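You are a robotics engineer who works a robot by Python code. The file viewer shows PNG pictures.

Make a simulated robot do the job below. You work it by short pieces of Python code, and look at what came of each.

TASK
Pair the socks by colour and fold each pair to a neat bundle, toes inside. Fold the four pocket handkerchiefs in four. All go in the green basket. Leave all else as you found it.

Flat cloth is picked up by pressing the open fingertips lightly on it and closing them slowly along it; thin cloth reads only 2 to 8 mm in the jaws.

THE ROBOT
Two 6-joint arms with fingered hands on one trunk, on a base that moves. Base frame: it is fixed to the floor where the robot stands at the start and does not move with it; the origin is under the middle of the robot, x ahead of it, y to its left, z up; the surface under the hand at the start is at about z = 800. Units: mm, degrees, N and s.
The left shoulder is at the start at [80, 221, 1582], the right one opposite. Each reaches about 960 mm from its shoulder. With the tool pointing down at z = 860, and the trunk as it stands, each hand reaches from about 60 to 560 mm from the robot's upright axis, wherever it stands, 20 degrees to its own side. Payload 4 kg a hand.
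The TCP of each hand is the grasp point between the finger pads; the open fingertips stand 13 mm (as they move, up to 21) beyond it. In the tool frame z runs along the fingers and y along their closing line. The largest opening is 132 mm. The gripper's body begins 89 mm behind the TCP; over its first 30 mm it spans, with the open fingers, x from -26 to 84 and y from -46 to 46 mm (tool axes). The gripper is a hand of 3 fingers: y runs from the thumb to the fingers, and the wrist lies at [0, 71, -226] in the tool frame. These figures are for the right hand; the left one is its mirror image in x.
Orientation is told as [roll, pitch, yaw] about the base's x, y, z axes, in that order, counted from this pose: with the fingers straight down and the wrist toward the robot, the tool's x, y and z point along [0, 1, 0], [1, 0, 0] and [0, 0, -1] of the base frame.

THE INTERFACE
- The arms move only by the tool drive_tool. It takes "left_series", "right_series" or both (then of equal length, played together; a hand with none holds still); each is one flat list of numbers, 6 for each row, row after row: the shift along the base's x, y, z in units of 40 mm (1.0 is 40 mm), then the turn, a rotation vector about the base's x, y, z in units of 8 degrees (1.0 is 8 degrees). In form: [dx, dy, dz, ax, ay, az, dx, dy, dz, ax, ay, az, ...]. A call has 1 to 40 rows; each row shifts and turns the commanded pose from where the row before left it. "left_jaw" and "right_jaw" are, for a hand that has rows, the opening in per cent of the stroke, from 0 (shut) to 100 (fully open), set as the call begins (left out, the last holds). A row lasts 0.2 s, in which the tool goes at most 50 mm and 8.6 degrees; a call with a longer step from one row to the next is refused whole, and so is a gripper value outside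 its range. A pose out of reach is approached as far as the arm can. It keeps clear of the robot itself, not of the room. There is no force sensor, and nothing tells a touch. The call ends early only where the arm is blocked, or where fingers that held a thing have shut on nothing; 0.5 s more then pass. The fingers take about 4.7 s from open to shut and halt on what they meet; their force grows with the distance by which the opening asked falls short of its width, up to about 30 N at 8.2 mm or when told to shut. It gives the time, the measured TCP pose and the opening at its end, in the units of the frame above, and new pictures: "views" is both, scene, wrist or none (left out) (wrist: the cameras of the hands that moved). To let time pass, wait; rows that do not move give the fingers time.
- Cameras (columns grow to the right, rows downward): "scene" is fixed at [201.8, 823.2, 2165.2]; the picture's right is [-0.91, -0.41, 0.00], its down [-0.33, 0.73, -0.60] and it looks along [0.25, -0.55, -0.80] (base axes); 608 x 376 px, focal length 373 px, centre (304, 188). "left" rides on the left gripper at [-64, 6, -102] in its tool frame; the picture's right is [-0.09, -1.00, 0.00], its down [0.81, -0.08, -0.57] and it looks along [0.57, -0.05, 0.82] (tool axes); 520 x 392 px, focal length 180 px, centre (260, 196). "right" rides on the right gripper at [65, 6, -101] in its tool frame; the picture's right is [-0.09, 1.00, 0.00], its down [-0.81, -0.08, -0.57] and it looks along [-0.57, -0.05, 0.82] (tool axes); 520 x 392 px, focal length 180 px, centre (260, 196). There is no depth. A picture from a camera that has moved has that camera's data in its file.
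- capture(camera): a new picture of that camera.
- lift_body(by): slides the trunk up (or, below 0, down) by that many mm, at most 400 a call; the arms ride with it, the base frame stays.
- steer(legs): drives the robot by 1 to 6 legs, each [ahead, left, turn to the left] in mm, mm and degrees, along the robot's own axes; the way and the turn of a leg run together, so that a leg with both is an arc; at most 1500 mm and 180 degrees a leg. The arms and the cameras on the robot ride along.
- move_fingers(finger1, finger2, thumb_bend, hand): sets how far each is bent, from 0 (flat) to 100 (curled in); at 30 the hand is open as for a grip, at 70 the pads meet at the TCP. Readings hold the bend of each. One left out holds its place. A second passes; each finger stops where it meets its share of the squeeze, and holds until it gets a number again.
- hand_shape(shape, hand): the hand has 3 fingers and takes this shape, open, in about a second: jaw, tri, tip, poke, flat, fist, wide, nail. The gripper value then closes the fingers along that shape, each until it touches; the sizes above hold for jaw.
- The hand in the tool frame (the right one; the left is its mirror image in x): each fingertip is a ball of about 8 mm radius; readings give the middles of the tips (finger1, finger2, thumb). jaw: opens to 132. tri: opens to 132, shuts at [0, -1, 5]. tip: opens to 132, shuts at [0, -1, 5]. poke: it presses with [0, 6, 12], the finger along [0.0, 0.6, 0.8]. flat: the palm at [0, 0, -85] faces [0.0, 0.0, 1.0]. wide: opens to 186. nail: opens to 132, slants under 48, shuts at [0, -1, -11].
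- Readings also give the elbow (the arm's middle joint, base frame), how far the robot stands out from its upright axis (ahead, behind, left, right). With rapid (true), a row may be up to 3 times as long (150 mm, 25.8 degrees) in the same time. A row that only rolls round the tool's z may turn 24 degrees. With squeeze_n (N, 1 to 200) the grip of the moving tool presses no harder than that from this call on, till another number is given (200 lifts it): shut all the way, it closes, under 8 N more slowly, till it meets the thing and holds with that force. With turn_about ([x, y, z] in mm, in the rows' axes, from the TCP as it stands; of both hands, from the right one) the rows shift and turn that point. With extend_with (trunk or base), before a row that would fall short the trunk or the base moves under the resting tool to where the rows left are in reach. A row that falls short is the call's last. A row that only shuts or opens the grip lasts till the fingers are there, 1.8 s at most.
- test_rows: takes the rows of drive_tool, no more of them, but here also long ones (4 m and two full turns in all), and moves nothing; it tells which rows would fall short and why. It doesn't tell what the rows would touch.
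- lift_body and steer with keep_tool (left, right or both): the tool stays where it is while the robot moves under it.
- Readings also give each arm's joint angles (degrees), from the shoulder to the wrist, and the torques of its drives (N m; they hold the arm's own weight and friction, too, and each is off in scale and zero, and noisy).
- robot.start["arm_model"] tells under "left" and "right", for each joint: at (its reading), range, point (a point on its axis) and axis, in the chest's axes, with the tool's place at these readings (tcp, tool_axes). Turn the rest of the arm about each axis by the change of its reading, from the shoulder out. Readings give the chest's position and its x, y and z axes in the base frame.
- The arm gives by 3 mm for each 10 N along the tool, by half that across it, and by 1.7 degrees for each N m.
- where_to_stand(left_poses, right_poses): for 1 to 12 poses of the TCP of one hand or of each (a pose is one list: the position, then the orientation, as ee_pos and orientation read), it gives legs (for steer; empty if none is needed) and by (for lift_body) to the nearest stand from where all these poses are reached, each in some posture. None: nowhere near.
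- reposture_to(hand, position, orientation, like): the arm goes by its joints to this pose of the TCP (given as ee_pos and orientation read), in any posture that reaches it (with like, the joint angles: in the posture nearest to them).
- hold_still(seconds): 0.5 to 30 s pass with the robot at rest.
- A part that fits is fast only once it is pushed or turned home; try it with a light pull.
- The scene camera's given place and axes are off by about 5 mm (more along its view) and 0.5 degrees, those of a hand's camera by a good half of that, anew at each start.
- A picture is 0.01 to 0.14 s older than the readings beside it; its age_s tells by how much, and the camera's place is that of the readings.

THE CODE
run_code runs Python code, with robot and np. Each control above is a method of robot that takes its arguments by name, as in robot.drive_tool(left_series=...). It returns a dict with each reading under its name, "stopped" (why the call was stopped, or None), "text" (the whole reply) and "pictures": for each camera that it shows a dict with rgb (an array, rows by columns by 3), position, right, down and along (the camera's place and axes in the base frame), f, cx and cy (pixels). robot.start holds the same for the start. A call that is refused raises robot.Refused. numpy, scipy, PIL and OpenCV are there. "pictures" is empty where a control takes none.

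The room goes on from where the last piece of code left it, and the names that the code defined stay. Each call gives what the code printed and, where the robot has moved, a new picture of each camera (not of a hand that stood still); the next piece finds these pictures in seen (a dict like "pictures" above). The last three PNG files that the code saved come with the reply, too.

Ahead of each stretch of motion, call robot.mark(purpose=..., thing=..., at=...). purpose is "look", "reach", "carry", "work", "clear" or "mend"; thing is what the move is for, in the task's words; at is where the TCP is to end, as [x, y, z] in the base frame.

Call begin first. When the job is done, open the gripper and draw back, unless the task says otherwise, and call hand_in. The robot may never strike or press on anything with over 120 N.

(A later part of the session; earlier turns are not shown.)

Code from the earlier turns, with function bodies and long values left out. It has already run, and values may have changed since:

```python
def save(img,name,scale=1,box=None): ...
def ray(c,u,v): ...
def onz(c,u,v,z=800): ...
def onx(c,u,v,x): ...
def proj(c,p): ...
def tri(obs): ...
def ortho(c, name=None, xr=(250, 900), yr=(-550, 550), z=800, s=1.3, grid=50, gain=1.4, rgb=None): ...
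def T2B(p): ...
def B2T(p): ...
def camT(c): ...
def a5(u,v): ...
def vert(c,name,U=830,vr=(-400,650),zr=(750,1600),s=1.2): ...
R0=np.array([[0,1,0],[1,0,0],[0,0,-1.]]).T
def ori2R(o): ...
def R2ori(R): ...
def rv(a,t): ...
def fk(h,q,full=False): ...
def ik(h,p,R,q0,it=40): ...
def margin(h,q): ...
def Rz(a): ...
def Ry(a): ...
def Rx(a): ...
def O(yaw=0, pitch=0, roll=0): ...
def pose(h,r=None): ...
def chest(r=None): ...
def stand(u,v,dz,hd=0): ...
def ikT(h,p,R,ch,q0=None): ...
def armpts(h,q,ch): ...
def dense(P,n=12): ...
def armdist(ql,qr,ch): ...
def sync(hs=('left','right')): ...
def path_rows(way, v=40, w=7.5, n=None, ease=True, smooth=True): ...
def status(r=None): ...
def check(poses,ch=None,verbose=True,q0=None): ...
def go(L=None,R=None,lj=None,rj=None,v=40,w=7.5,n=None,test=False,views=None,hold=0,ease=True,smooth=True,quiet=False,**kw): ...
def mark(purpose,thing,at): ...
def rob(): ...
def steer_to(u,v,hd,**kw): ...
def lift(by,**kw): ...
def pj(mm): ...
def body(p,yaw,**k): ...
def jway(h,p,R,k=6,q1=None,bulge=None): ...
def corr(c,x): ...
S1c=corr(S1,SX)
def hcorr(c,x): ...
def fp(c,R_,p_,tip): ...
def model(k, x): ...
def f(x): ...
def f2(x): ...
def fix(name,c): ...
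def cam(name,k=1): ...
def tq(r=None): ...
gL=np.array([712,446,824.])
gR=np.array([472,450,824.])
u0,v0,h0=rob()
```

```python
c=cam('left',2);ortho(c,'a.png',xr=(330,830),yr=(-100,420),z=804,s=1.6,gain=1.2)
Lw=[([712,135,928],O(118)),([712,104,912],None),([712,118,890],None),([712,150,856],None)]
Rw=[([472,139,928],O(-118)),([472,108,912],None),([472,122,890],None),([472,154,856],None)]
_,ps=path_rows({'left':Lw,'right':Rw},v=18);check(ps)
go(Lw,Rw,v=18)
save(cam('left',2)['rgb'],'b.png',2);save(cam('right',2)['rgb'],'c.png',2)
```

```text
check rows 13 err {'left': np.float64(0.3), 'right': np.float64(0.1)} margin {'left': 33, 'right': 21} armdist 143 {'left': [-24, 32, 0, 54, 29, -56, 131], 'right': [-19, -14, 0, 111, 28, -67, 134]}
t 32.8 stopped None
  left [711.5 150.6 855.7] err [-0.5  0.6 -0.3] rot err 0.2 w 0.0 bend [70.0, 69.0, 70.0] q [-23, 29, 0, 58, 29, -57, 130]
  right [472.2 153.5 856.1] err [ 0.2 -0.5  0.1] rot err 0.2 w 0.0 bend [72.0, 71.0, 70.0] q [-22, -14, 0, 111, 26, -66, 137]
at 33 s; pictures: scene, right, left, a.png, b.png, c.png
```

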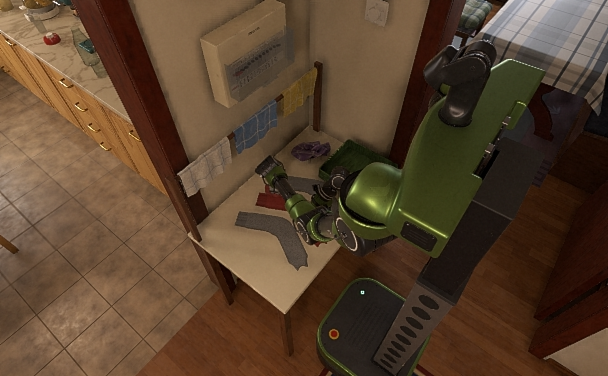

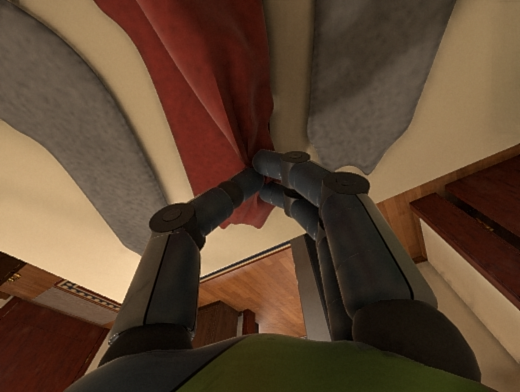

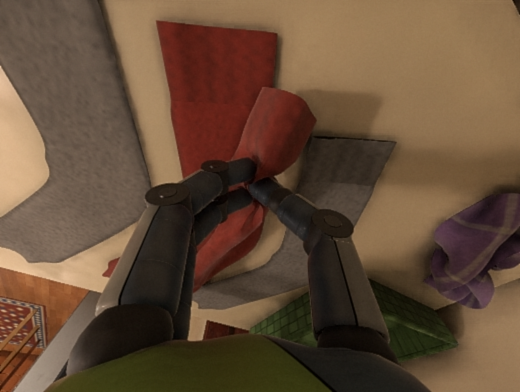

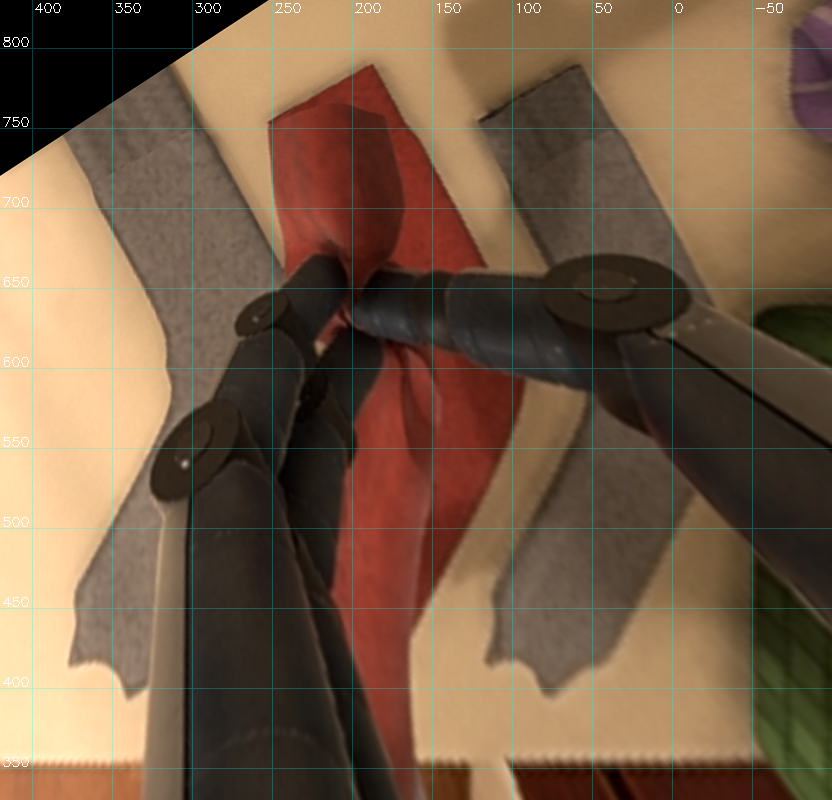

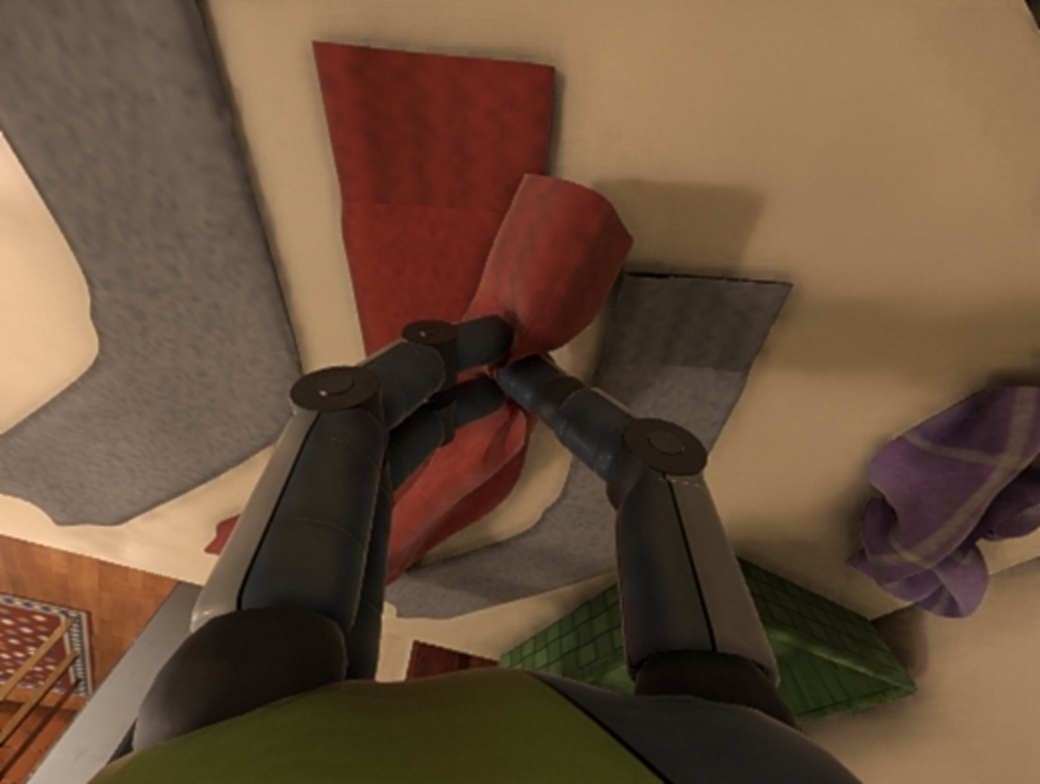

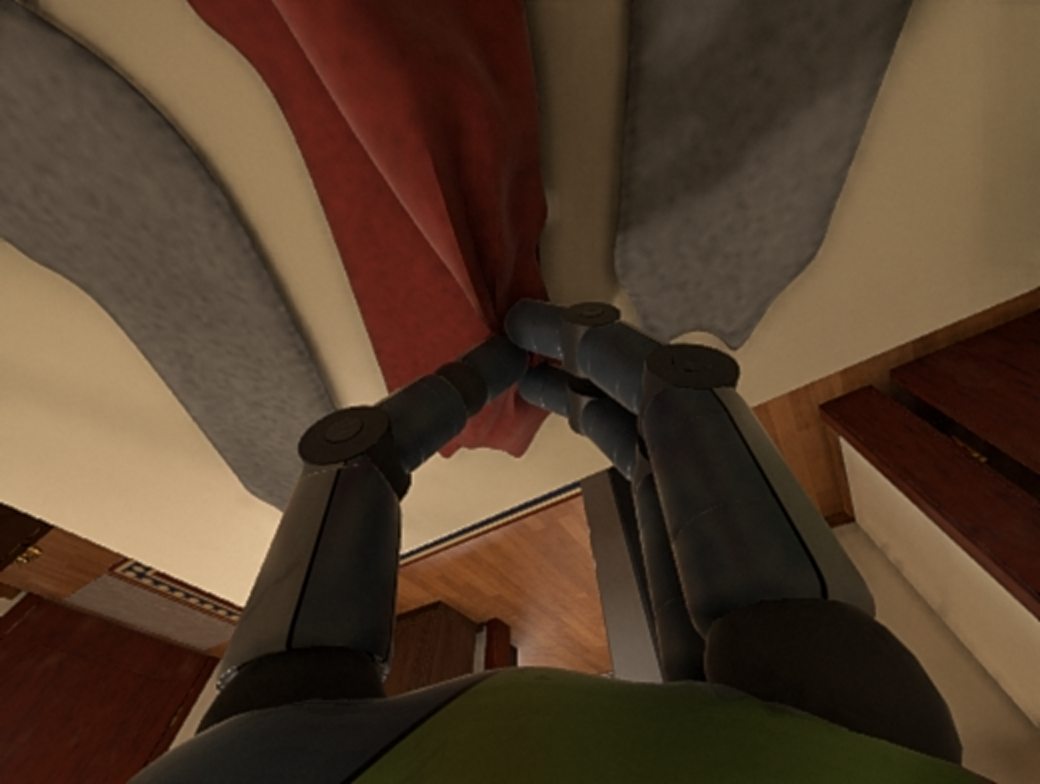

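```python
go([([712,172,835],None),([712,185,819],None)],[([472,176,835],None),([472,190,819],None)],v=14);tq()
La=cam('left',2);Ra=cam('right',2)
mark('clear','red socks',[712,185,819])
go([(None,None)],[(None,None)],lj=pj(38),rj=pj(38),n=1,hold=5);tq()
Lb=cam('left',2);Rb=cam('right',2)
save(np.concatenate([np.concatenate([La['rgb'],Ra['rgb']],1),np.concatenate([Lb['rgb'],Rb['rgb']],1)],0),'a.png',1.4)
```

```text
t 34.3 stopped None
  left [711.2 186.  819.7] err [-0.8  1.   0.7] rot err 0.2 w 0.0 bend [70.0, 69.0, 70.0] q [-20, 28, 0, 53, 33, -54, 123]
  right [471.7 189.5 819.8] err [-0.3 -0.5  0.8] rot err 0.2 w 0.0 bend [72.0, 71.0, 70.0] q [-28, -12, 0, 103, 24, -58, 140]
    left tq [-0.95, 16.45, 0.04, 6.56, 0.16, 0.37, -0.02] tips [[-11.9, 9.0, 5.2], [11.8, 9.3, 5.3], [0.4, -2.5, 4.0]]
    right tq [-0.52, 4.29, 0.04, 5.08, 0.37, 0.25, 0.1] tips [[12.1, 2.8, 5.8], [-12.4, 5.0, 5.3], [0.4, -7.5, 3.9]]
t 36.4 stopped None
  left [711.1 186.1 818.8] err [-0.9  1.1 -0.2] rot err 0.2 w 27.0 bend [63.0, 63.0, 62.0] q [-20, 28, 0, 52, 33, -54, 123]
  right [472.2 189.4 819.1] err [ 0.2 -0.6  0.1] rot err 0.2 w 38.0 bend [59.0, 58.0, 58.0] q [-28, -12, 0, 103, 24, -58, 140]
    left tq [-1.43, 17.4, 0.11, 7.27, 0.29, 0.26, 0.04] tips [[-11.6, 20.3, 4.9], [11.5, 19.7, 4.7], [-0.5, -19.9, 3.1]]
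    right tq [0.22, 4.66, -0.13, 5.56, 0.21, 0.21, -0.06] tips [[11.5, 26.7, 5.3], [-11.7, 27.6, 5.8], [0.0, -27.0, 4.2]]
at 37 s; pictures: scene, right, left, a.png
```

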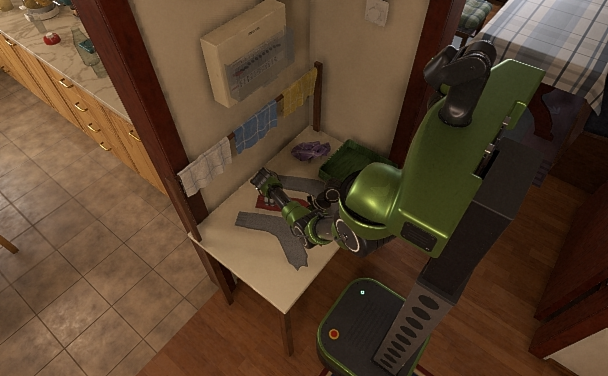

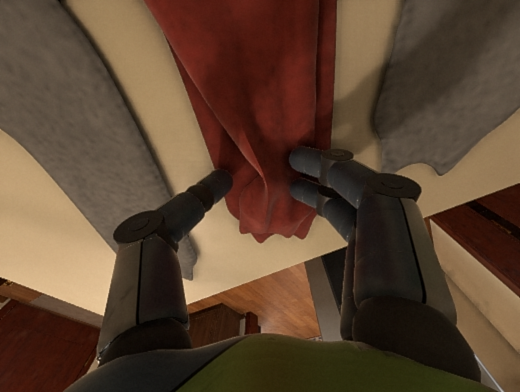

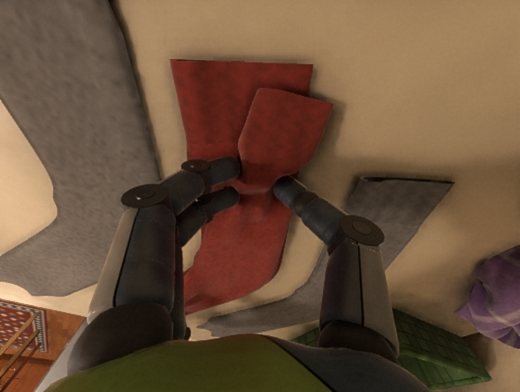

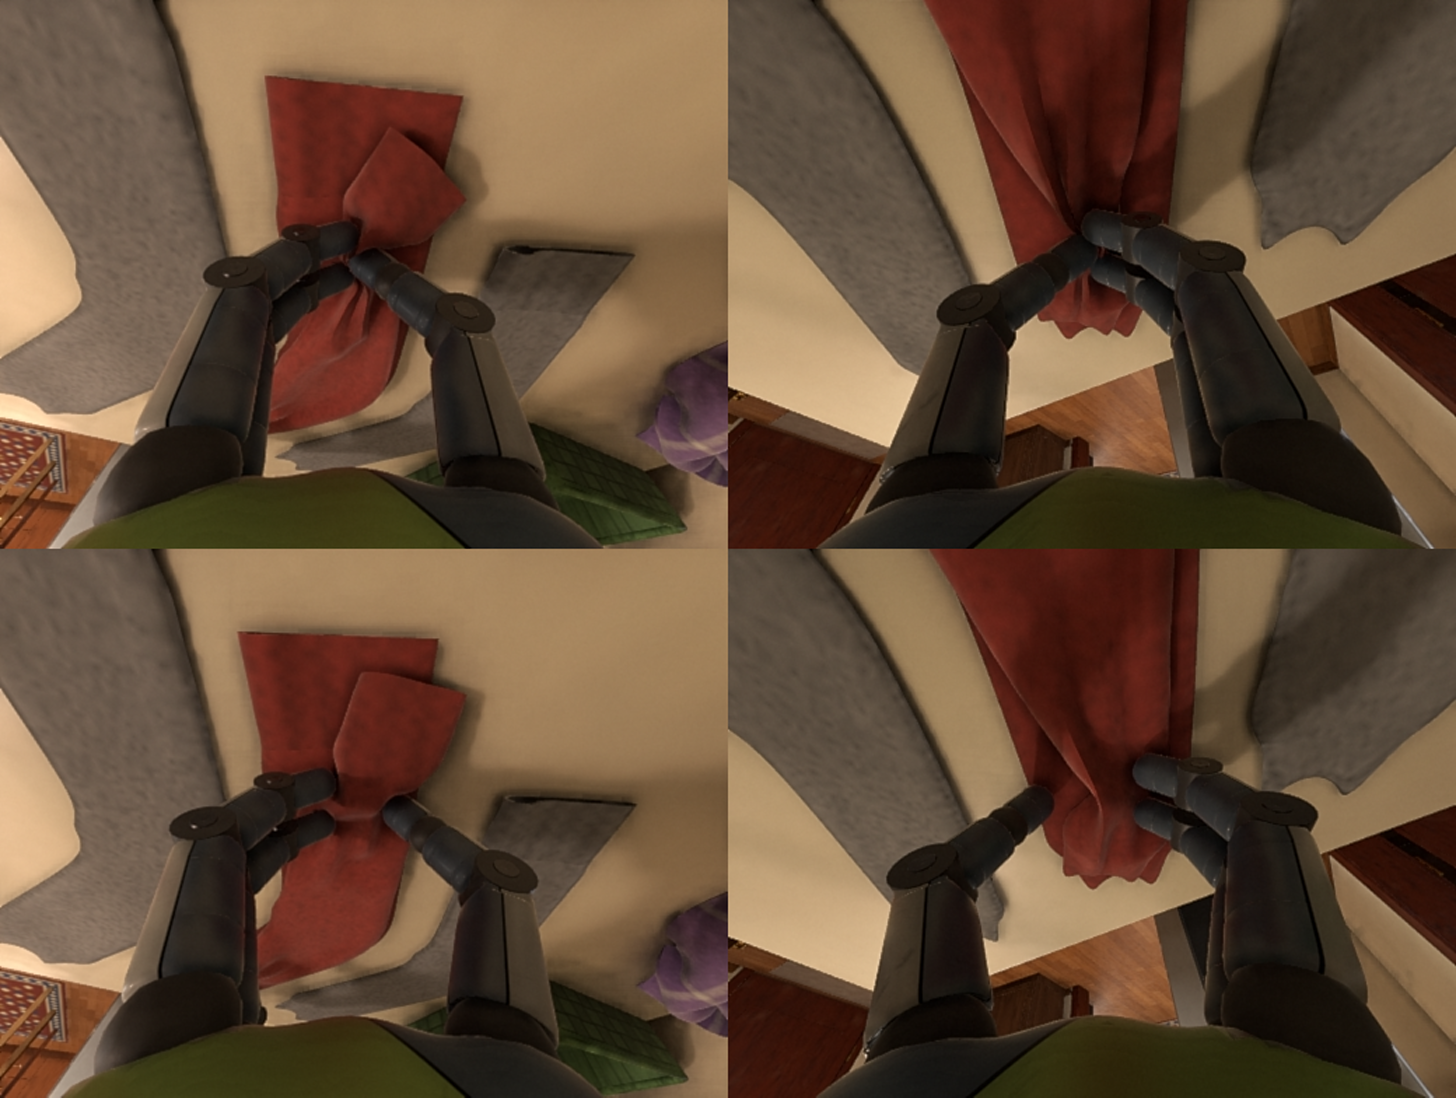

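```python
mark('reach','red pair',[450,200,900])
go([([712,186,850],None),([690,200,930],O(112))],[([472,190,850],None),([455,196,905],O(-112))],lj=pj(60),rj=pj(60),v=25)
La=cam('left',2);Ra=cam('right',2)
ortho(La,'a.png',xr=(350,830),yr=(0,350),z=807,s=2.2,gain=1.4);ortho(Ra,'b.png',xr=(350,620),yr=(0,350),z=807,s=2.2,gain=1.4)
```

```text
t 38.5 stopped None
  left [689.1 201.  929.6] err [-0.9  1.  -0.4] rot err 0.2 w 59.3 bend [52.0, 52.0, 52.0] q [-18, 23, 0, 80, 31, -76, 128]
  right [455.7 195.7 904.7] err [ 0.7 -0.3 -0.3] rot err 0.3 w 59.7 bend [52.0, 52.0, 52.0] q [-29, -12, 0, 118, 24, -73, 142]
at 38 s; pictures: scene, right, left, a.png, b.png
```

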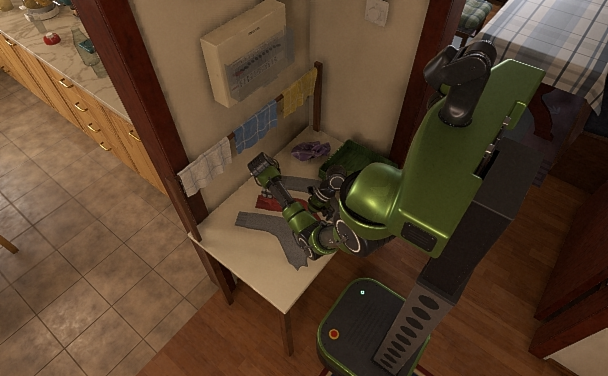

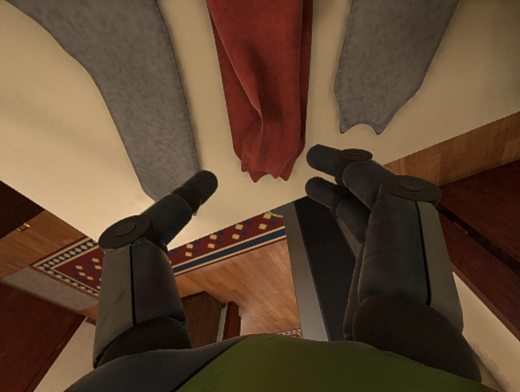

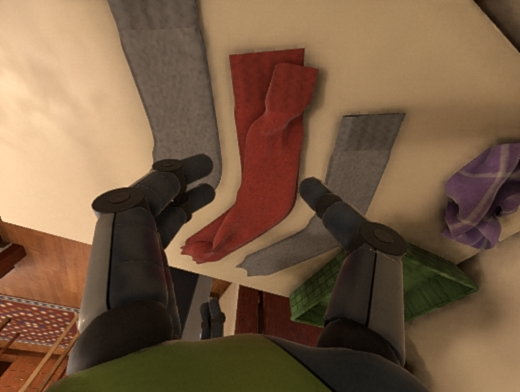

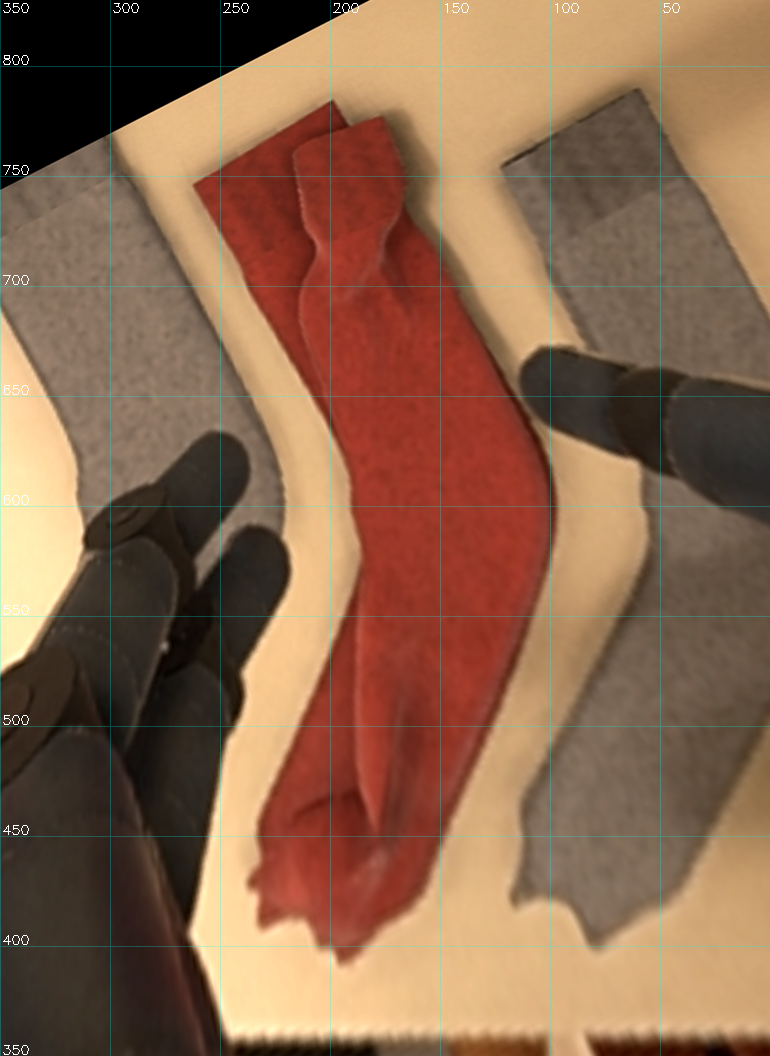

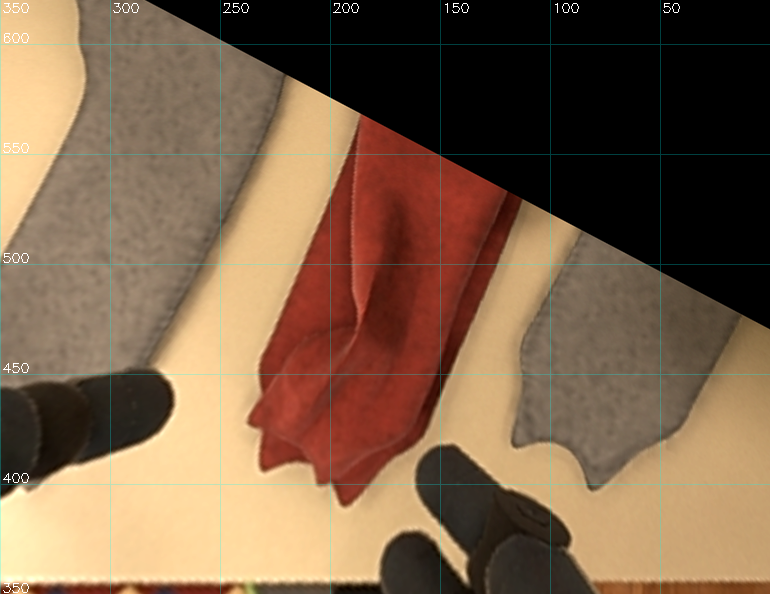

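```python
S=cam('scene',6)
save(S['rgb'],'a.png',8,(260,280,380,376))
print(onz(S,290.5,355.5,0),onz(S,293.5,353,0),onz(S,286.5,353,0),'right leg',onz(S1c,*a5(1030,1020),0))
def OD(dirdeg,lean=0,flip=False,side=0):
    # closing line along dirdeg (thumb->fingers), fingertips leaning toward dirdeg by lean
    return Rz(dirdeg)@Rx(side)@Ry(-lean)@Rz(180 if flip else 0)@R0
def tryp(h,p,R,ch,q0=None):
    q,e=ikT(h,p,R,ch,q0);return f"{'OK ' if e<1 else 'no '}{int(margin(h,q))} {q.round().astype(int).tolist()}"
for st in [(78,206,-130,1.5),(78,206,-40,1.5),(170,200,-40,0),(170,200,-100,0),(220,190,0,0),(220,190,-60,0)]:
    ch=stand(*st);print(st)
    for nm,h,p,R in [('toe','right',[420,205,818],OD(-24,10)),('toe mid','right',[530,165,930],OD(-24,10)),('toe end','right',[640,150,835],OD(-15,0)),
        ('cuff L','left',[760,212,818],OD(25,0)),('cuff L mid','left',[650,160,930],OD(15,25)),('cuff L end','left',[530,150,840],OD(0,45)),
        ('cuff R','right',[760,212,818],OD(32,0,True)),('cuff R end','right',[530,150,840],OD(20,30,True)),
        ('cuff Lf','left',[760,212,818],OD(25,0,True)),('cuff Lf end','left',[530,150,840],OD(0,30,True))]:
        print('   ',nm,tryp(h,p,R,ch))
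```

```text
[377.42064958 507.45912094   0.        ] [372.67735485 487.56510395   0.        ] [402.60411555 511.07517173   0.        ] right leg [ 383.71437657 -259.17059987    0.        ]
(78, 206, -130, 1.5)
    toe OK 7 [-32, -5, 0, 98, 27, -107, 62]
    toe mid no 0 [-19, 8, 0, 102, 28, -115, 58]
    toe end OK 0 [-12, 33, 0, 47, 20, -115, 31]
    cuff L no 10 [-18, 47, 0, 27, 23, -104, 40]
    cuff L mid OK 4 [-33, 28, 0, 71, 11, -110, 50]
    cuff L end OK 26 [-49, 3, 0, 88, -4, -88, 47]
    cuff R OK 15 [-16, 35, 0, 40, 16, -37, 156]
    cuff R end OK 9 [-22, -22, 0, 103, -15, -11, -163]
    cuff Lf no 0 [-27, 61, 0, 2, -54, -35, -90]
    cuff Lf end OK 50 [-56, -2, 0, 85, -70, -55, -97]
(78, 206, -40, 1.5)
    toe OK 21 [-32, -3, 0, 79, 26, -93, 55]
    toe mid OK 0 [-19, 7, 0, 88, 24, -115, 51]
    toe end no 14 [-12, 35, 0, 30, 18, -101, 26]
    cuff L no 15 [-18, 40, 0, 30, 21, -100, 39]
    cuff L mid OK 20 [-33, 30, 0, 54, 10, -95, 47]
    cuff L end OK 42 [-49, 6, 0, 69, -4, -72, 48]
    cuff R no 8 [-16, 31, 0, 35, 8, -27, 164]
    cuff R end OK 28 [-22, -17, 0, 83, 39, 5, 143]
    cuff Lf no 25 [-27, 37, 0, 27, -33, -43, -114]
    cuff Lf end OK 50 [-56, 3, 0, 63, -83, -51, -76]
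(170, 200, -40, 0)
    toe OK 26 [-45, -12, 0, 89, 28, -88, 65]
    toe mid OK 1 [-27, -5, 0, 101, 26, -114, 58]
    toe end OK 9 [-17, 21, 0, 50, 21, -105, 31]
    cuff L no 17 [-18, 35, 0, 32, 24, -97, 40]
    cuff L mid OK 13 [-37, 14, 0, 79, 12, -102, 54]
    cuff L end OK 40 [-59, -4, 0, 81, -5, -75, 60]
    cuff R OK 13 [-22, 25, 0, 40, 16, -27, 158]
    cuff R end OK 39 [-39, -26, 0, 89, 71, 19, 117]
    cuff Lf OK 20 [-29, 35, 0, 22, -50, -44, -93]
    cuff Lf end OK 38 [-69, -5, 0, 73, -78, -64, -75]
(170, 200, -100, 0)
    toe OK 17 [-45, -14, 0, 101, 29, -97, 70]
    toe mid no 0 [-27, -4, 0, 110, 28, -115, 63]
    toe end no 0 [-17, 17, 0, 66, 23, -115, 36]
    cuff L no 15 [-19, 40, 0, 29, 25, -99, 41]
    cuff L mid OK 3 [-37, 14, 0, 88, 12, -112, 56]
    cuff L end OK 30 [-59, -7, 0, 93, -5, -85, 59]
    cuff R OK 7 [-22, 19, 0, 61, 11, -41, 164]
    cuff R end OK 35 [-39, -31, 0, 103, 99, 18, 88]
    cuff Lf OK 49 [-29, 25, 0, 52, -39, -58, -110]
    cuff Lf end OK 37 [-69, -9, 0, 87, -73, -67, -86]
(220, 190, 0, 0)
    toe OK 37 [-54, -13, 0, 82, 31, -77, 69]
    toe mid OK 10 [-33, -10, 0, 99, 26, -105, 60]
    toe end OK 15 [-20, 16, 0, 50, 23, -100, 32]
    cuff L no 24 [-19, 33, 0, 27, 24, -91, 38]
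    cuff L mid OK 18 [-40, 7, 0, 81, 12, -97, 56]
    cuff L end OK 41 [-66, -7, 0, 76, -5, -68, 68]
    cuff R OK 9 [-26, 21, 0, 39, 13, -21, 163]
    cuff R end OK 40 [-57, -26, 0, 80, -105, -36, -56]
    cuff Lf OK 26 [-31, 27, 0, 28, -51, -44, -89]
    cuff Lf end OK 29 [-78, -5, 0, 65, 102, 70, 115]
(220, 190, -60, 0)
    toe OK 28 [-54, -17, 0, 96, 30, -86, 74]
    toe mid OK 1 [-33, -11, 0, 110, 28, -114, 65]
    toe end OK 3 [-20, 11, 0, 68, 24, -112, 37]
    cuff L no 0 [-19, 48, 0, 2, 26, -80, 33]
    cuff L mid OK 8 [-40, 6, 0, 91, 12, -107, 58]
    cuff L end OK 36 [-66, -10, 0, 90, -5, -78, 67]
    cuff R OK 3 [-25, 14, 0, 61, 8, -35, 169]
    cuff R end OK 34 [-57, -31, 0, 95, -92, -34, -72]
    cuff Lf OK 53 [-31, 18, 0, 56, -41, -56, -106]
    cuff Lf end OK 29 [-78, -10, 0, 81, -74, -73, -76]
at 38 s; pictures: a.png
```

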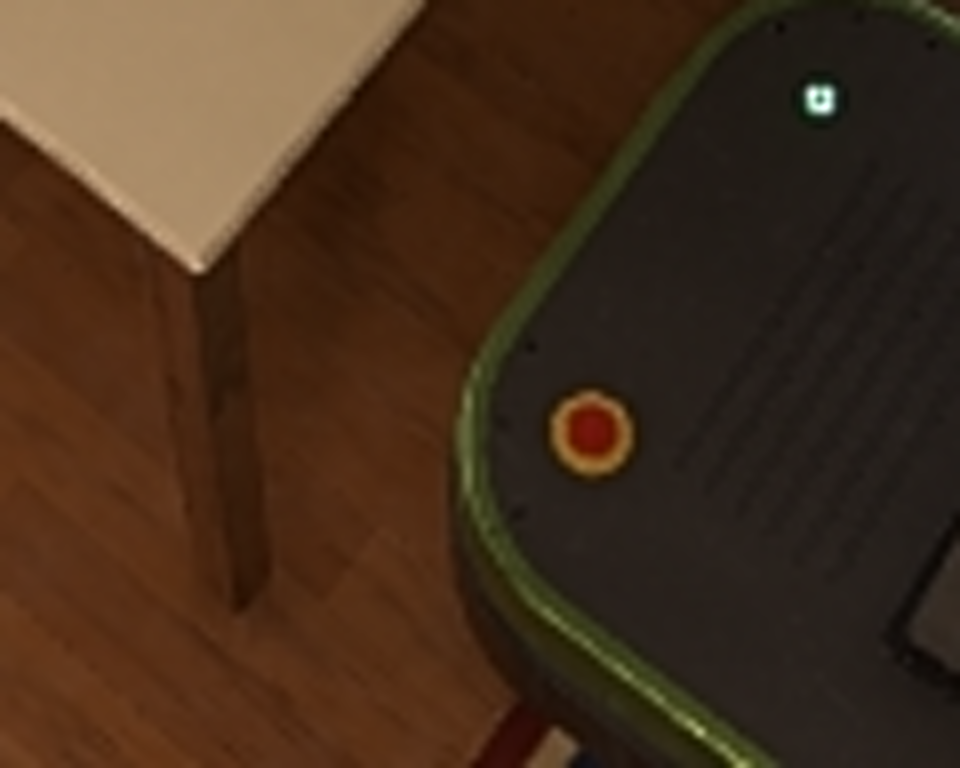

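```python
for st in [(170,160,-70,0),(170,160,-110,0),(200,160,-60,0),(200,160,-90,0),(200,130,-90,0)]:
    ch=stand(*st);print(st)
    for nm,h,p,R in [('toe','right',[420,207,818],OD(-20,8)),('toe mid','right',[523,168,905],OD(-20,10)),('toe end','right',[630,147,835],OD(-20,5)),
        ('cuff Lf','left',[760,212,818],OD(25,-7,True)),('cuff mid','left',[645,165,925],OD(12,15,True)),('cuff Lf end','left',[530,150,840],OD(0,35,True))]:
        print('   ',nm,tryp(h,p,R,ch))
    for vv in (335,205,75):
        for z in (818,950):
            ql,el=ikT('left',[760,vv+10,z],OD(28,-3,True),ch);qr,er=ikT('right',[420,vv,z],OD(-26,5),ch)
            print('      two',vv,z,round(el),round(er),round(armdist(ql,qr,ch)),margin('left',ql).round(),margin('right',qr).round())
```

```text
(170, 160, -70, 0)
    toe OK 21 [-49, -8, 0, 90, 30, -94, 68]
    toe mid OK 1 [-34, -2, 0, 99, 27, -113, 61]
    toe end OK 8 [-22, 15, 0, 65, 24, -106, 43]
    cuff Lf OK 42 [-23, 27, 0, 44, -31, -53, -117]
    cuff mid OK 49 [-43, -1, 0, 95, -48, -65, -116]
    cuff Lf end OK 38 [-69, -13, 0, 82, 98, 65, 105]
      two 335 818 0 0 90 43.0 30.0
      two 335 950 0 0 41 31.0 12.0
      two 205 818 0 0 137 45.0 22.0
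      two 205 950 0 0 104 40.0 4.0
      two 75 818 22 0 179 25.0 13.0
      two 75 950 0 33 149 40.0 0.0
(170, 160, -110, 0)
    toe OK 15 [-49, -9, 0, 98, 31, -100, 71]
    toe mid no 0 [-34, -2, 0, 105, 28, -115, 64]
    toe end OK 2 [-22, 14, 0, 74, 25, -113, 47]
    cuff Lf OK 49 [-23, 24, 0, 57, -28, -60, -122]
    cuff mid OK 45 [-43, -1, 0, 101, -46, -70, -121]
    cuff Lf end OK 38 [-69, -15, 0, 92, 101, 66, 98]
      two 335 818 0 0 67 39.0 25.0
      two 335 950 0 0 34 29.0 7.0
      two 205 818 0 0 118 54.0 17.0
      two 205 950 0 8 102 34.0 0.0
      two 75 818 0 0 173 26.0 7.0
      two 75 950 0 69 146 34.0 0.0
(200, 160, -60, 0)
    toe OK 25 [-53, -10, 0, 91, 31, -90, 70]
    toe mid OK 4 [-36, -6, 0, 101, 27, -110, 62]
    toe end OK 9 [-24, 11, 0, 69, 25, -105, 45]
    cuff Lf OK 49 [-24, 21, 0, 51, -31, -54, -117]
    cuff mid OK 48 [-46, -4, 0, 97, -50, -67, -112]
    cuff Lf end OK 32 [-75, -13, 0, 81, 99, 71, 108]
      two 335 818 0 0 91 44.0 34.0
      two 335 950 0 0 44 32.0 15.0
      two 205 818 0 0 138 51.0 26.0
      two 205 950 0 0 110 39.0 8.0
      two 75 818 7 0 200 5.0 17.0
      two 75 950 0 9 154 38.0 0.0
(200, 160, -90, 0)
    toe OK 20 [-53, -11, 0, 97, 31, -94, 73]
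    toe mid OK 0 [-36, -6, 0, 106, 28, -115, 65]
    toe end OK 4 [-24, 10, 0, 76, 26, -110, 47]
    cuff Lf OK 51 [-24, 19, 0, 60, -29, -60, -120]
    cuff mid OK 45 [-46, -4, 0, 102, -48, -70, -116]
    cuff Lf end OK 32 [-75, -15, 0, 88, 101, 72, 103]
      two 335 818 0 0 73 40.0 29.0
      two 335 950 0 0 39 30.0 11.0
      two 205 818 0 0 126 54.0 22.0
      two 205 950 0 0 110 35.0 4.0
      two 75 818 0 0 176 32.0 13.0
      two 75 950 0 33 154 33.0 0.0
(200, 130, -90, 0)
    toe OK 22 [-56, -8, 0, 93, 32, -93, 76]
    toe mid OK 1 [-40, -3, 0, 103, 29, -113, 69]
    toe end OK 6 [-27, 12, 0, 73, 27, -108, 50]
    cuff Lf OK 47 [-21, 17, 0, 63, -28, -60, -124]
    cuff mid OK 41 [-43, -7, 0, 105, -47, -67, -119]
    cuff Lf end OK 34 [-73, -20, 0, 91, 100, 70, 103]
      two 335 818 0 0 64 36.0 31.0
      two 335 950 0 0 21 26.0 13.0
      two 205 818 0 0 113 54.0 24.0
      two 205 950 0 0 95 36.0 6.0
      two 75 818 0 0 163 42.0 15.0
      two 75 950 0 17 145 33.0 0.0
at 38 s; pictures: none, as the robot has not moved
```

```python
for st in [(78,206,-130,1.5),(110,206,-130,0),(130,190,-100,0),(160,180,-100,0),(160,180,-70,0),(170,160,-70,0),(190,170,-70,0),(170,170,-70,-8)]:
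    ch=stand(*st);out=[]
    for vv,z in ((95,815),(95,965),(228,965),(228,935),(285,875),(342,820)):
        ql,el=ikT('left',[733,vv,z],O(105),ch);qr,er=ikT('right',[455,vv,z],O(-100),ch)
        out.append(f"{round(el)},{round(er)} d{round(armdist(ql,qr,ch))} m{int(min(margin('left',ql),margin('right',qr)))}")
    print(st,out)
```

```text
(78, 206, -130, 1.5) ['40,0 d243 m26', '0,0 d212 m14', '0,0 d160 m25', '0,0 d167 m29', '0,0 d164 m37', '0,0 d175 m35']
(110, 206, -130, 0) ['7,0 d279 m0', '0,0 d210 m15', '0,0 d157 m22', '0,0 d164 m25', '0,0 d154 m34', '0,0 d158 m32']
(130, 190, -100, 0) ['4,0 d258 m12', '0,0 d209 m18', '0,0 d156 m24', '0,0 d163 m29', '0,0 d156 m32', '0,0 d163 m30']
(160, 180, -100, 0) ['0,0 d242 m38', '0,0 d207 m15', '0,0 d151 m22', '0,0 d158 m26', '0,0 d148 m27', '0,0 d151 m24']
(160, 180, -70, 0) ['0,0 d258 m20', '0,0 d212 m19', '0,0 d158 m26', '0,0 d165 m31', '0,0 d161 m29', '0,0 d169 m27']
(170, 160, -70, 0) ['0,0 d247 m34', '0,0 d206 m19', '0,0 d149 m26', '0,0 d156 m28', '0,0 d151 m25', '0,0 d159 m23']
(190, 170, -70, 0) ['0,0 d247 m39', '0,0 d211 m17', '0,0 d154 m25', '0,0 d161 m27', '0,0 d153 m23', '0,0 d158 m20']
(170, 170, -70, -8) ['0,0 d241 m46', '0,0 d208 m22', '0,0 d148 m30', '0,0 d155 m32', '0,0 d146 m29', '0,0 d150 m28']
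at 38 s; pictures: none, as the robot has not moved
```

```python
mark('reach','right grey sock',[733,95,815])
lift(60)
u0,v0,h0=rob();tu,tv=175,165
d=np.array([tu-u0,tv-v0,0])
go([(np.array([715,100,915])-d,O(105))],[(np.array([455,96,900])-d,O(-100))],lj=pj(22),rj=pj(22),v=30)
steer_to(tu,tv,h0)
La=cam('left',2);Ra=cam('right',2)
ortho(La,'a.png',xr=(350,830),yr=(-100,300),z=804,s=2,gain=1.4);ortho(Ra,'b.png',xr=(350,620),yr=(-100,300),z=804,s=2,gain=1.4)
```

```text
t 39.9 stopped None
  left [688.6 200.9 989.3] err [0. 0. 0.] rot err 0.0 w 59.3 bend [52.0, 52.0, 52.0] q [-18, 23, 0, 80, 31, -76, 129]
  right [455.4 195.5 964.6] err [0. 0. 0.] rot err 0.0 w 59.7 bend [52.0, 52.0, 52.0] q [-30, -12, 0, 118, 24, -73, 142]
t 41.7 stopped None
  left [618.4 141.5 915.3] err [0.4 0.4 0.3] rot err 0.3 w 21.7 bend [64.0, 64.0, 64.0] q [-27, 16, 0, 77, 32, -68, 125]
  right [358.9 136.4 900.2] err [ 0.9 -0.7  0.2] rot err 0.4 w 22.8 bend [63.0, 63.0, 63.0] q [-26, -29, 0, 119, 33, -66, 120]
robot [175.1 164.    1.4]
t 43.9 stopped None
  left [713.5 100.3 915.9] err [0. 0. 0.] rot err 0.0 w 21.7 bend [64.0, 64.0, 64.0] q [-27, 16, 0, 77, 32, -68, 125]
  right [454.1  95.9 900.6] err [0. 0. 0.] rot err 0.0 w 23.6 bend [63.0, 63.0, 63.0] q [-26, -29, 0, 119, 33, -67, 120]
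at 44 s; pictures: scene, right, left, a.png, b.png
```

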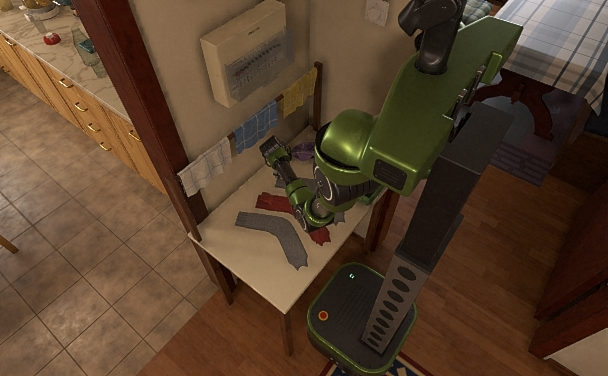

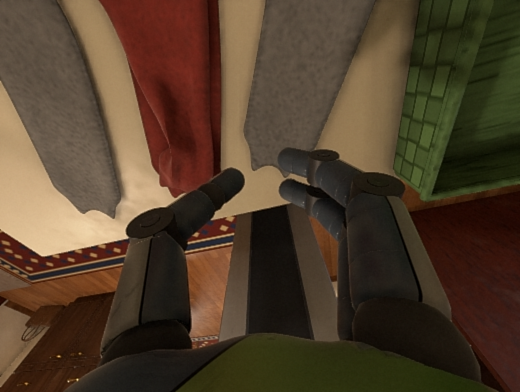

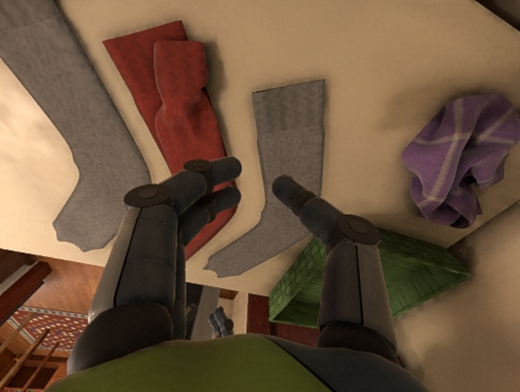

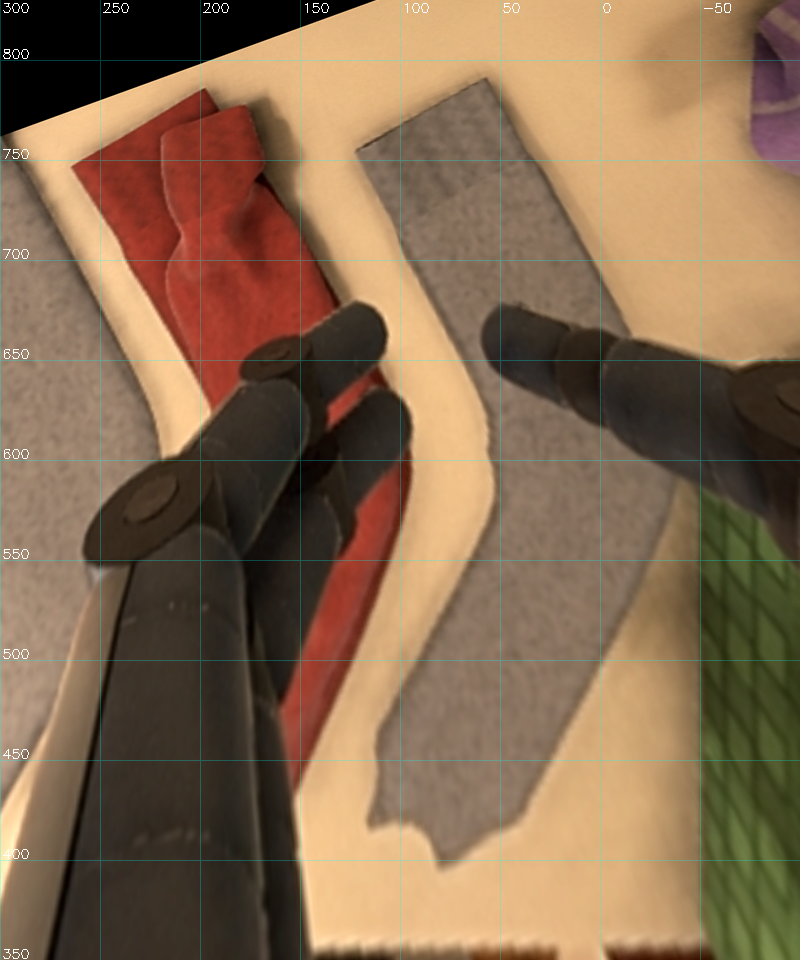

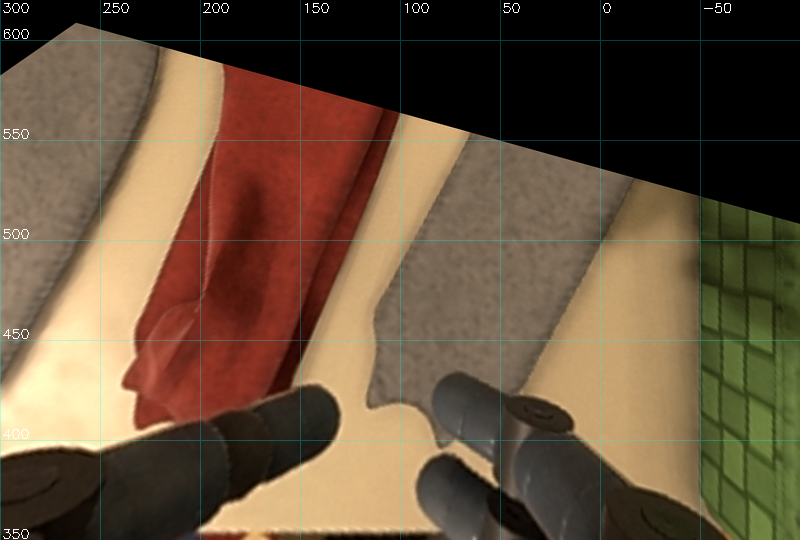

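```python
gL=np.array([737,92,814.5]);gR=np.array([448,93,814.5])
go([(gL+[0,0,14],O(105))],[(gR+[0,0,14],O(-100))],v=28,quiet=True)
go([(gL,None)],[(gR,None)],v=5,ease=False);tq()
go([(None,None)],[(None,None)],lj=0,rj=0,n=1,hold=6);tq()
La=cam('left',2);Ra=cam('right',2)
mark('carry','right grey sock',[737,340,819])
go([(gL+[0,-8,45],None)],[(gR+[0,-8,45],None)],v=15)
Lb=cam('left',2);Rb=cam('right',2)
def quad(cs,name='a.png',s=1.4,g=1.25):
    rows=[np.concatenate([c['rgb'] for c in cs[i:i+2]],1) for i in range(0,len(cs),2)]
    save(np.clip(np.concatenate(rows,0)*g,0,255).astype(np.uint8),name,s)
quad([La,Ra,Lb,Rb])
```

```text
t 46.7 stopped None
  left [737.   92.4 815.8] err [-0.   0.4  1.3] rot err 0.2 w 22.8 bend [64.0, 64.0, 63.0] q [-26, 26, 0, 44, 41, -50, 109]
  right [448.4  92.6 815.5] err [ 0.4 -0.4  1. ] rot err 0.0 w 23.6 bend [64.0, 64.0, 63.0] q [-26, -27, 0, 103, 38, -56, 111]
    left tq [-1.36, 14.91, 0.06, 5.45, 0.26, 0.08, 0.05] tips [[-11.4, 18.7, 4.9], [11.3, 17.7, 5.6], [0.5, -19.5, 4.3]]
    right tq [0.37, -0.31, 0.07, 4.54, 0.19, 0.02, -0.04] tips [[12.0, 18.2, 4.4], [-12.5, 19.8, 5.0], [0.2, -19.8, 4.0]]
t 49.8 stopped None
  left [737.2  92.3 815.9] err [0.2 0.3 1.4] rot err 0.2 w 0.0 bend [71.0, 72.0, 71.0] q [-26, 26, 0, 44, 41, -50, 109]
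  right [448.7  92.6 815.5] err [ 0.7 -0.4  1. ] rot err 0.0 w 0.0 bend [73.0, 71.0, 70.0] q [-26, -27, 0, 103, 38, -56, 111]
    left tq [-1.46, 14.34, 0.11, 5.75, 0.15, 0.07, 0.08] tips [[-12.7, 4.8, 4.5], [12.1, 2.5, 4.8], [0.0, -7.1, 4.6]]
    right tq [0.3, -1.02, 0.0, 4.35, 0.29, 0.05, -0.02] tips [[12.2, 2.2, 3.4], [-12.2, 5.1, 5.1], [-0.7, -4.8, 4.1]]
t 51.3 stopped None
  left [736.9  83.7 858.8] err [-0.1 -0.3 -0.7] rot err 0.3 w 0.0 bend [71.0, 72.0, 71.0] q [-27, 23, 0, 57, 36, -57, 117]
  right [448.3  85.3 859. ] err [ 0.3  0.3 -0.5] rot err 0.1 w 0.0 bend [73.0, 71.0, 70.0] q [-24, -29, 0, 112, 36, -62, 114]
at 52 s; pictures: scene, right, left, a.png
```

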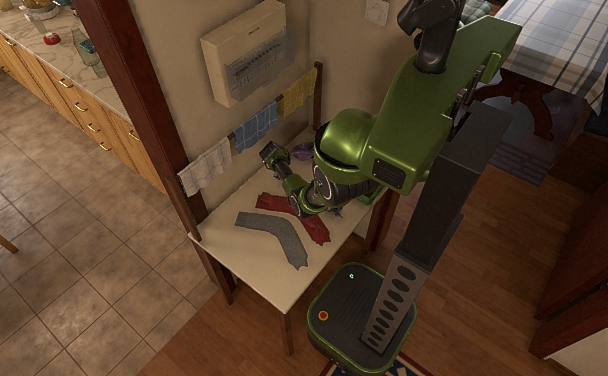

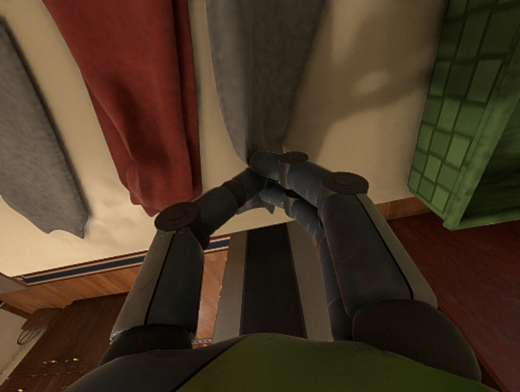

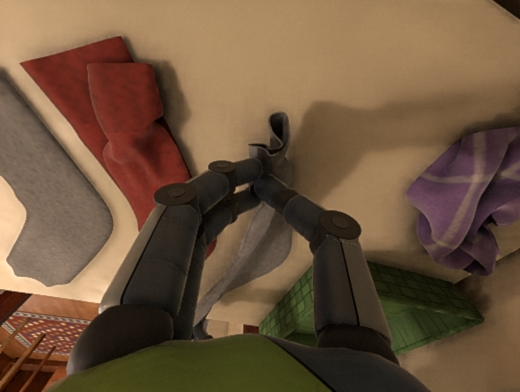

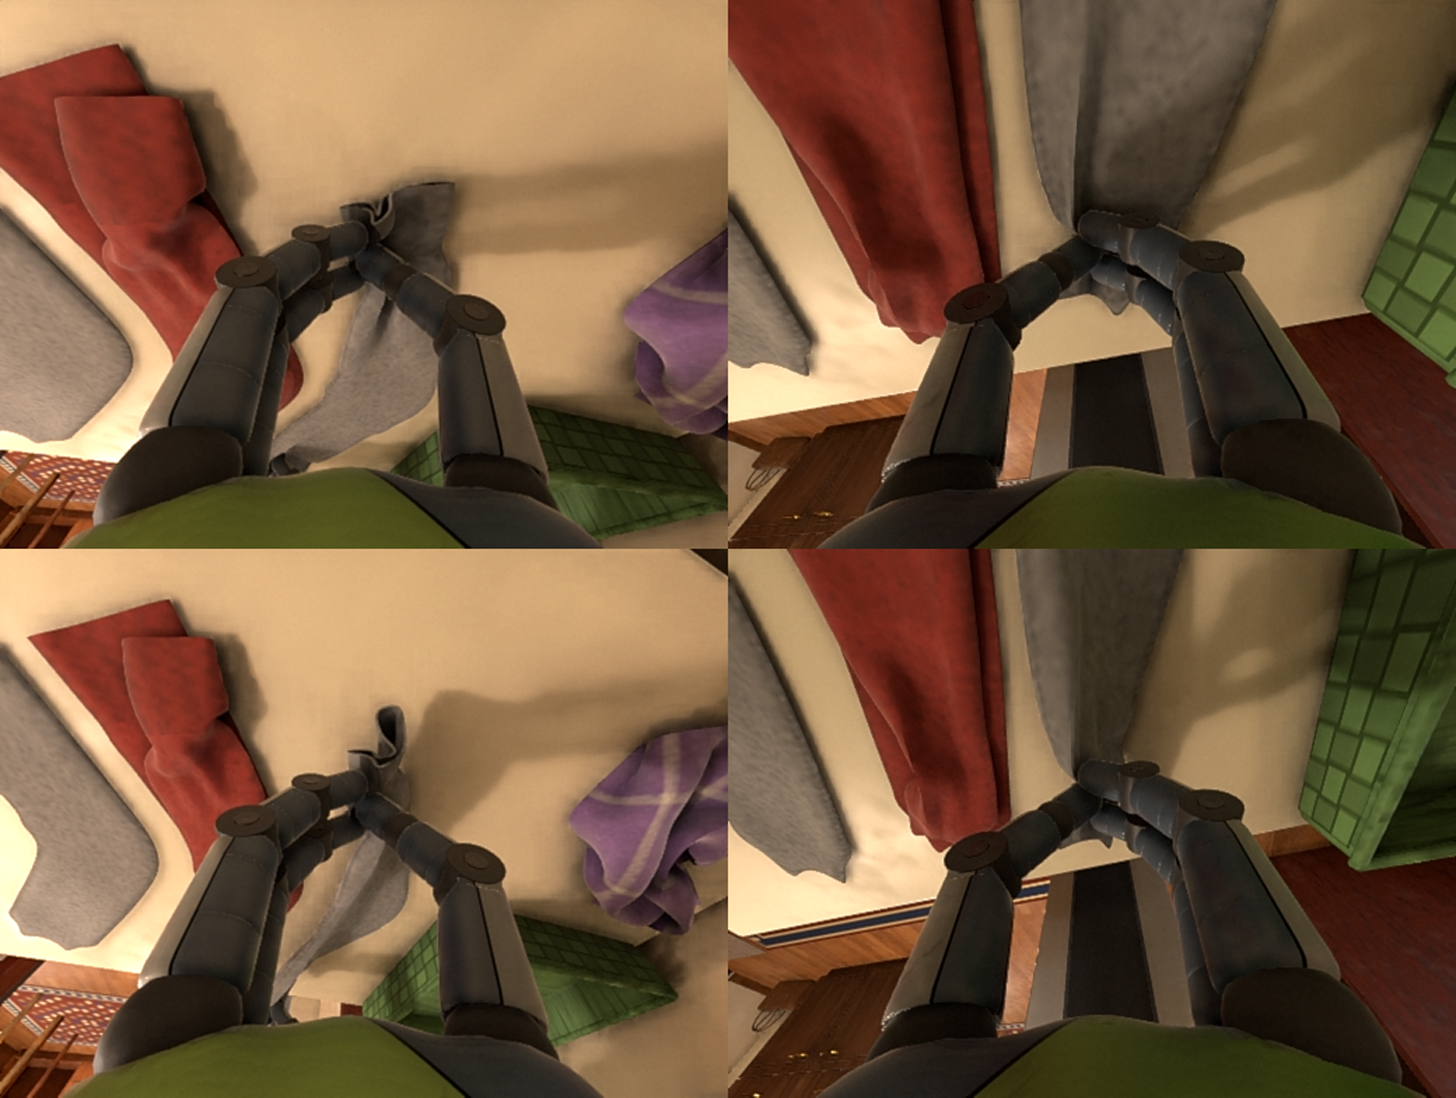

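```python
pts=[(70,930),(110,968),(190,965),(226,936),(258,900),(290,866)]
Lw=[([737,v,z],None) for v,z in pts];Rw=[([448,v+1,z],None) for v,z in pts]
_,ps=path_rows({'left':Lw,'right':Rw},v=20);check(ps)
go(Lw,Rw,v=20)
La=cam('left',2);Ra=cam('right',2);quad([La,Ra])
ortho(La,'b.png',xr=(350,830),yr=(100,450),z=805,s=2,gain=1.3)
save(cam('scene',4)['rgb'],'c.png',6,(200,160,360,300))
```

```text
check rows 19 err {'left': np.float64(0.1), 'right': np.float64(0.1)} margin {'left': 35, 'right': 17} armdist 150 {'left': [-6, 14, 0, 72, 39, -75, 102], 'right': [-56, -9, 0, 98, 18, -53, 151]}
t 55.9 stopped None
  left [736.5 289.9 866. ] err [-0.5 -0.1  0. ] rot err 0.2 w 0.0 bend [71.0, 72.0, 71.0] q [-4, 13, 0, 73, 40, -75, 101]
  right [448.1 291.1 866.1] err [0.1 0.1 0.1] rot err 0.0 w 0.0 bend [73.0, 71.0, 70.0] q [-58, -8, 0, 97, 16, -52, 154]
at 56 s; pictures: scene, right, left, a.png, b.png, c.png
```

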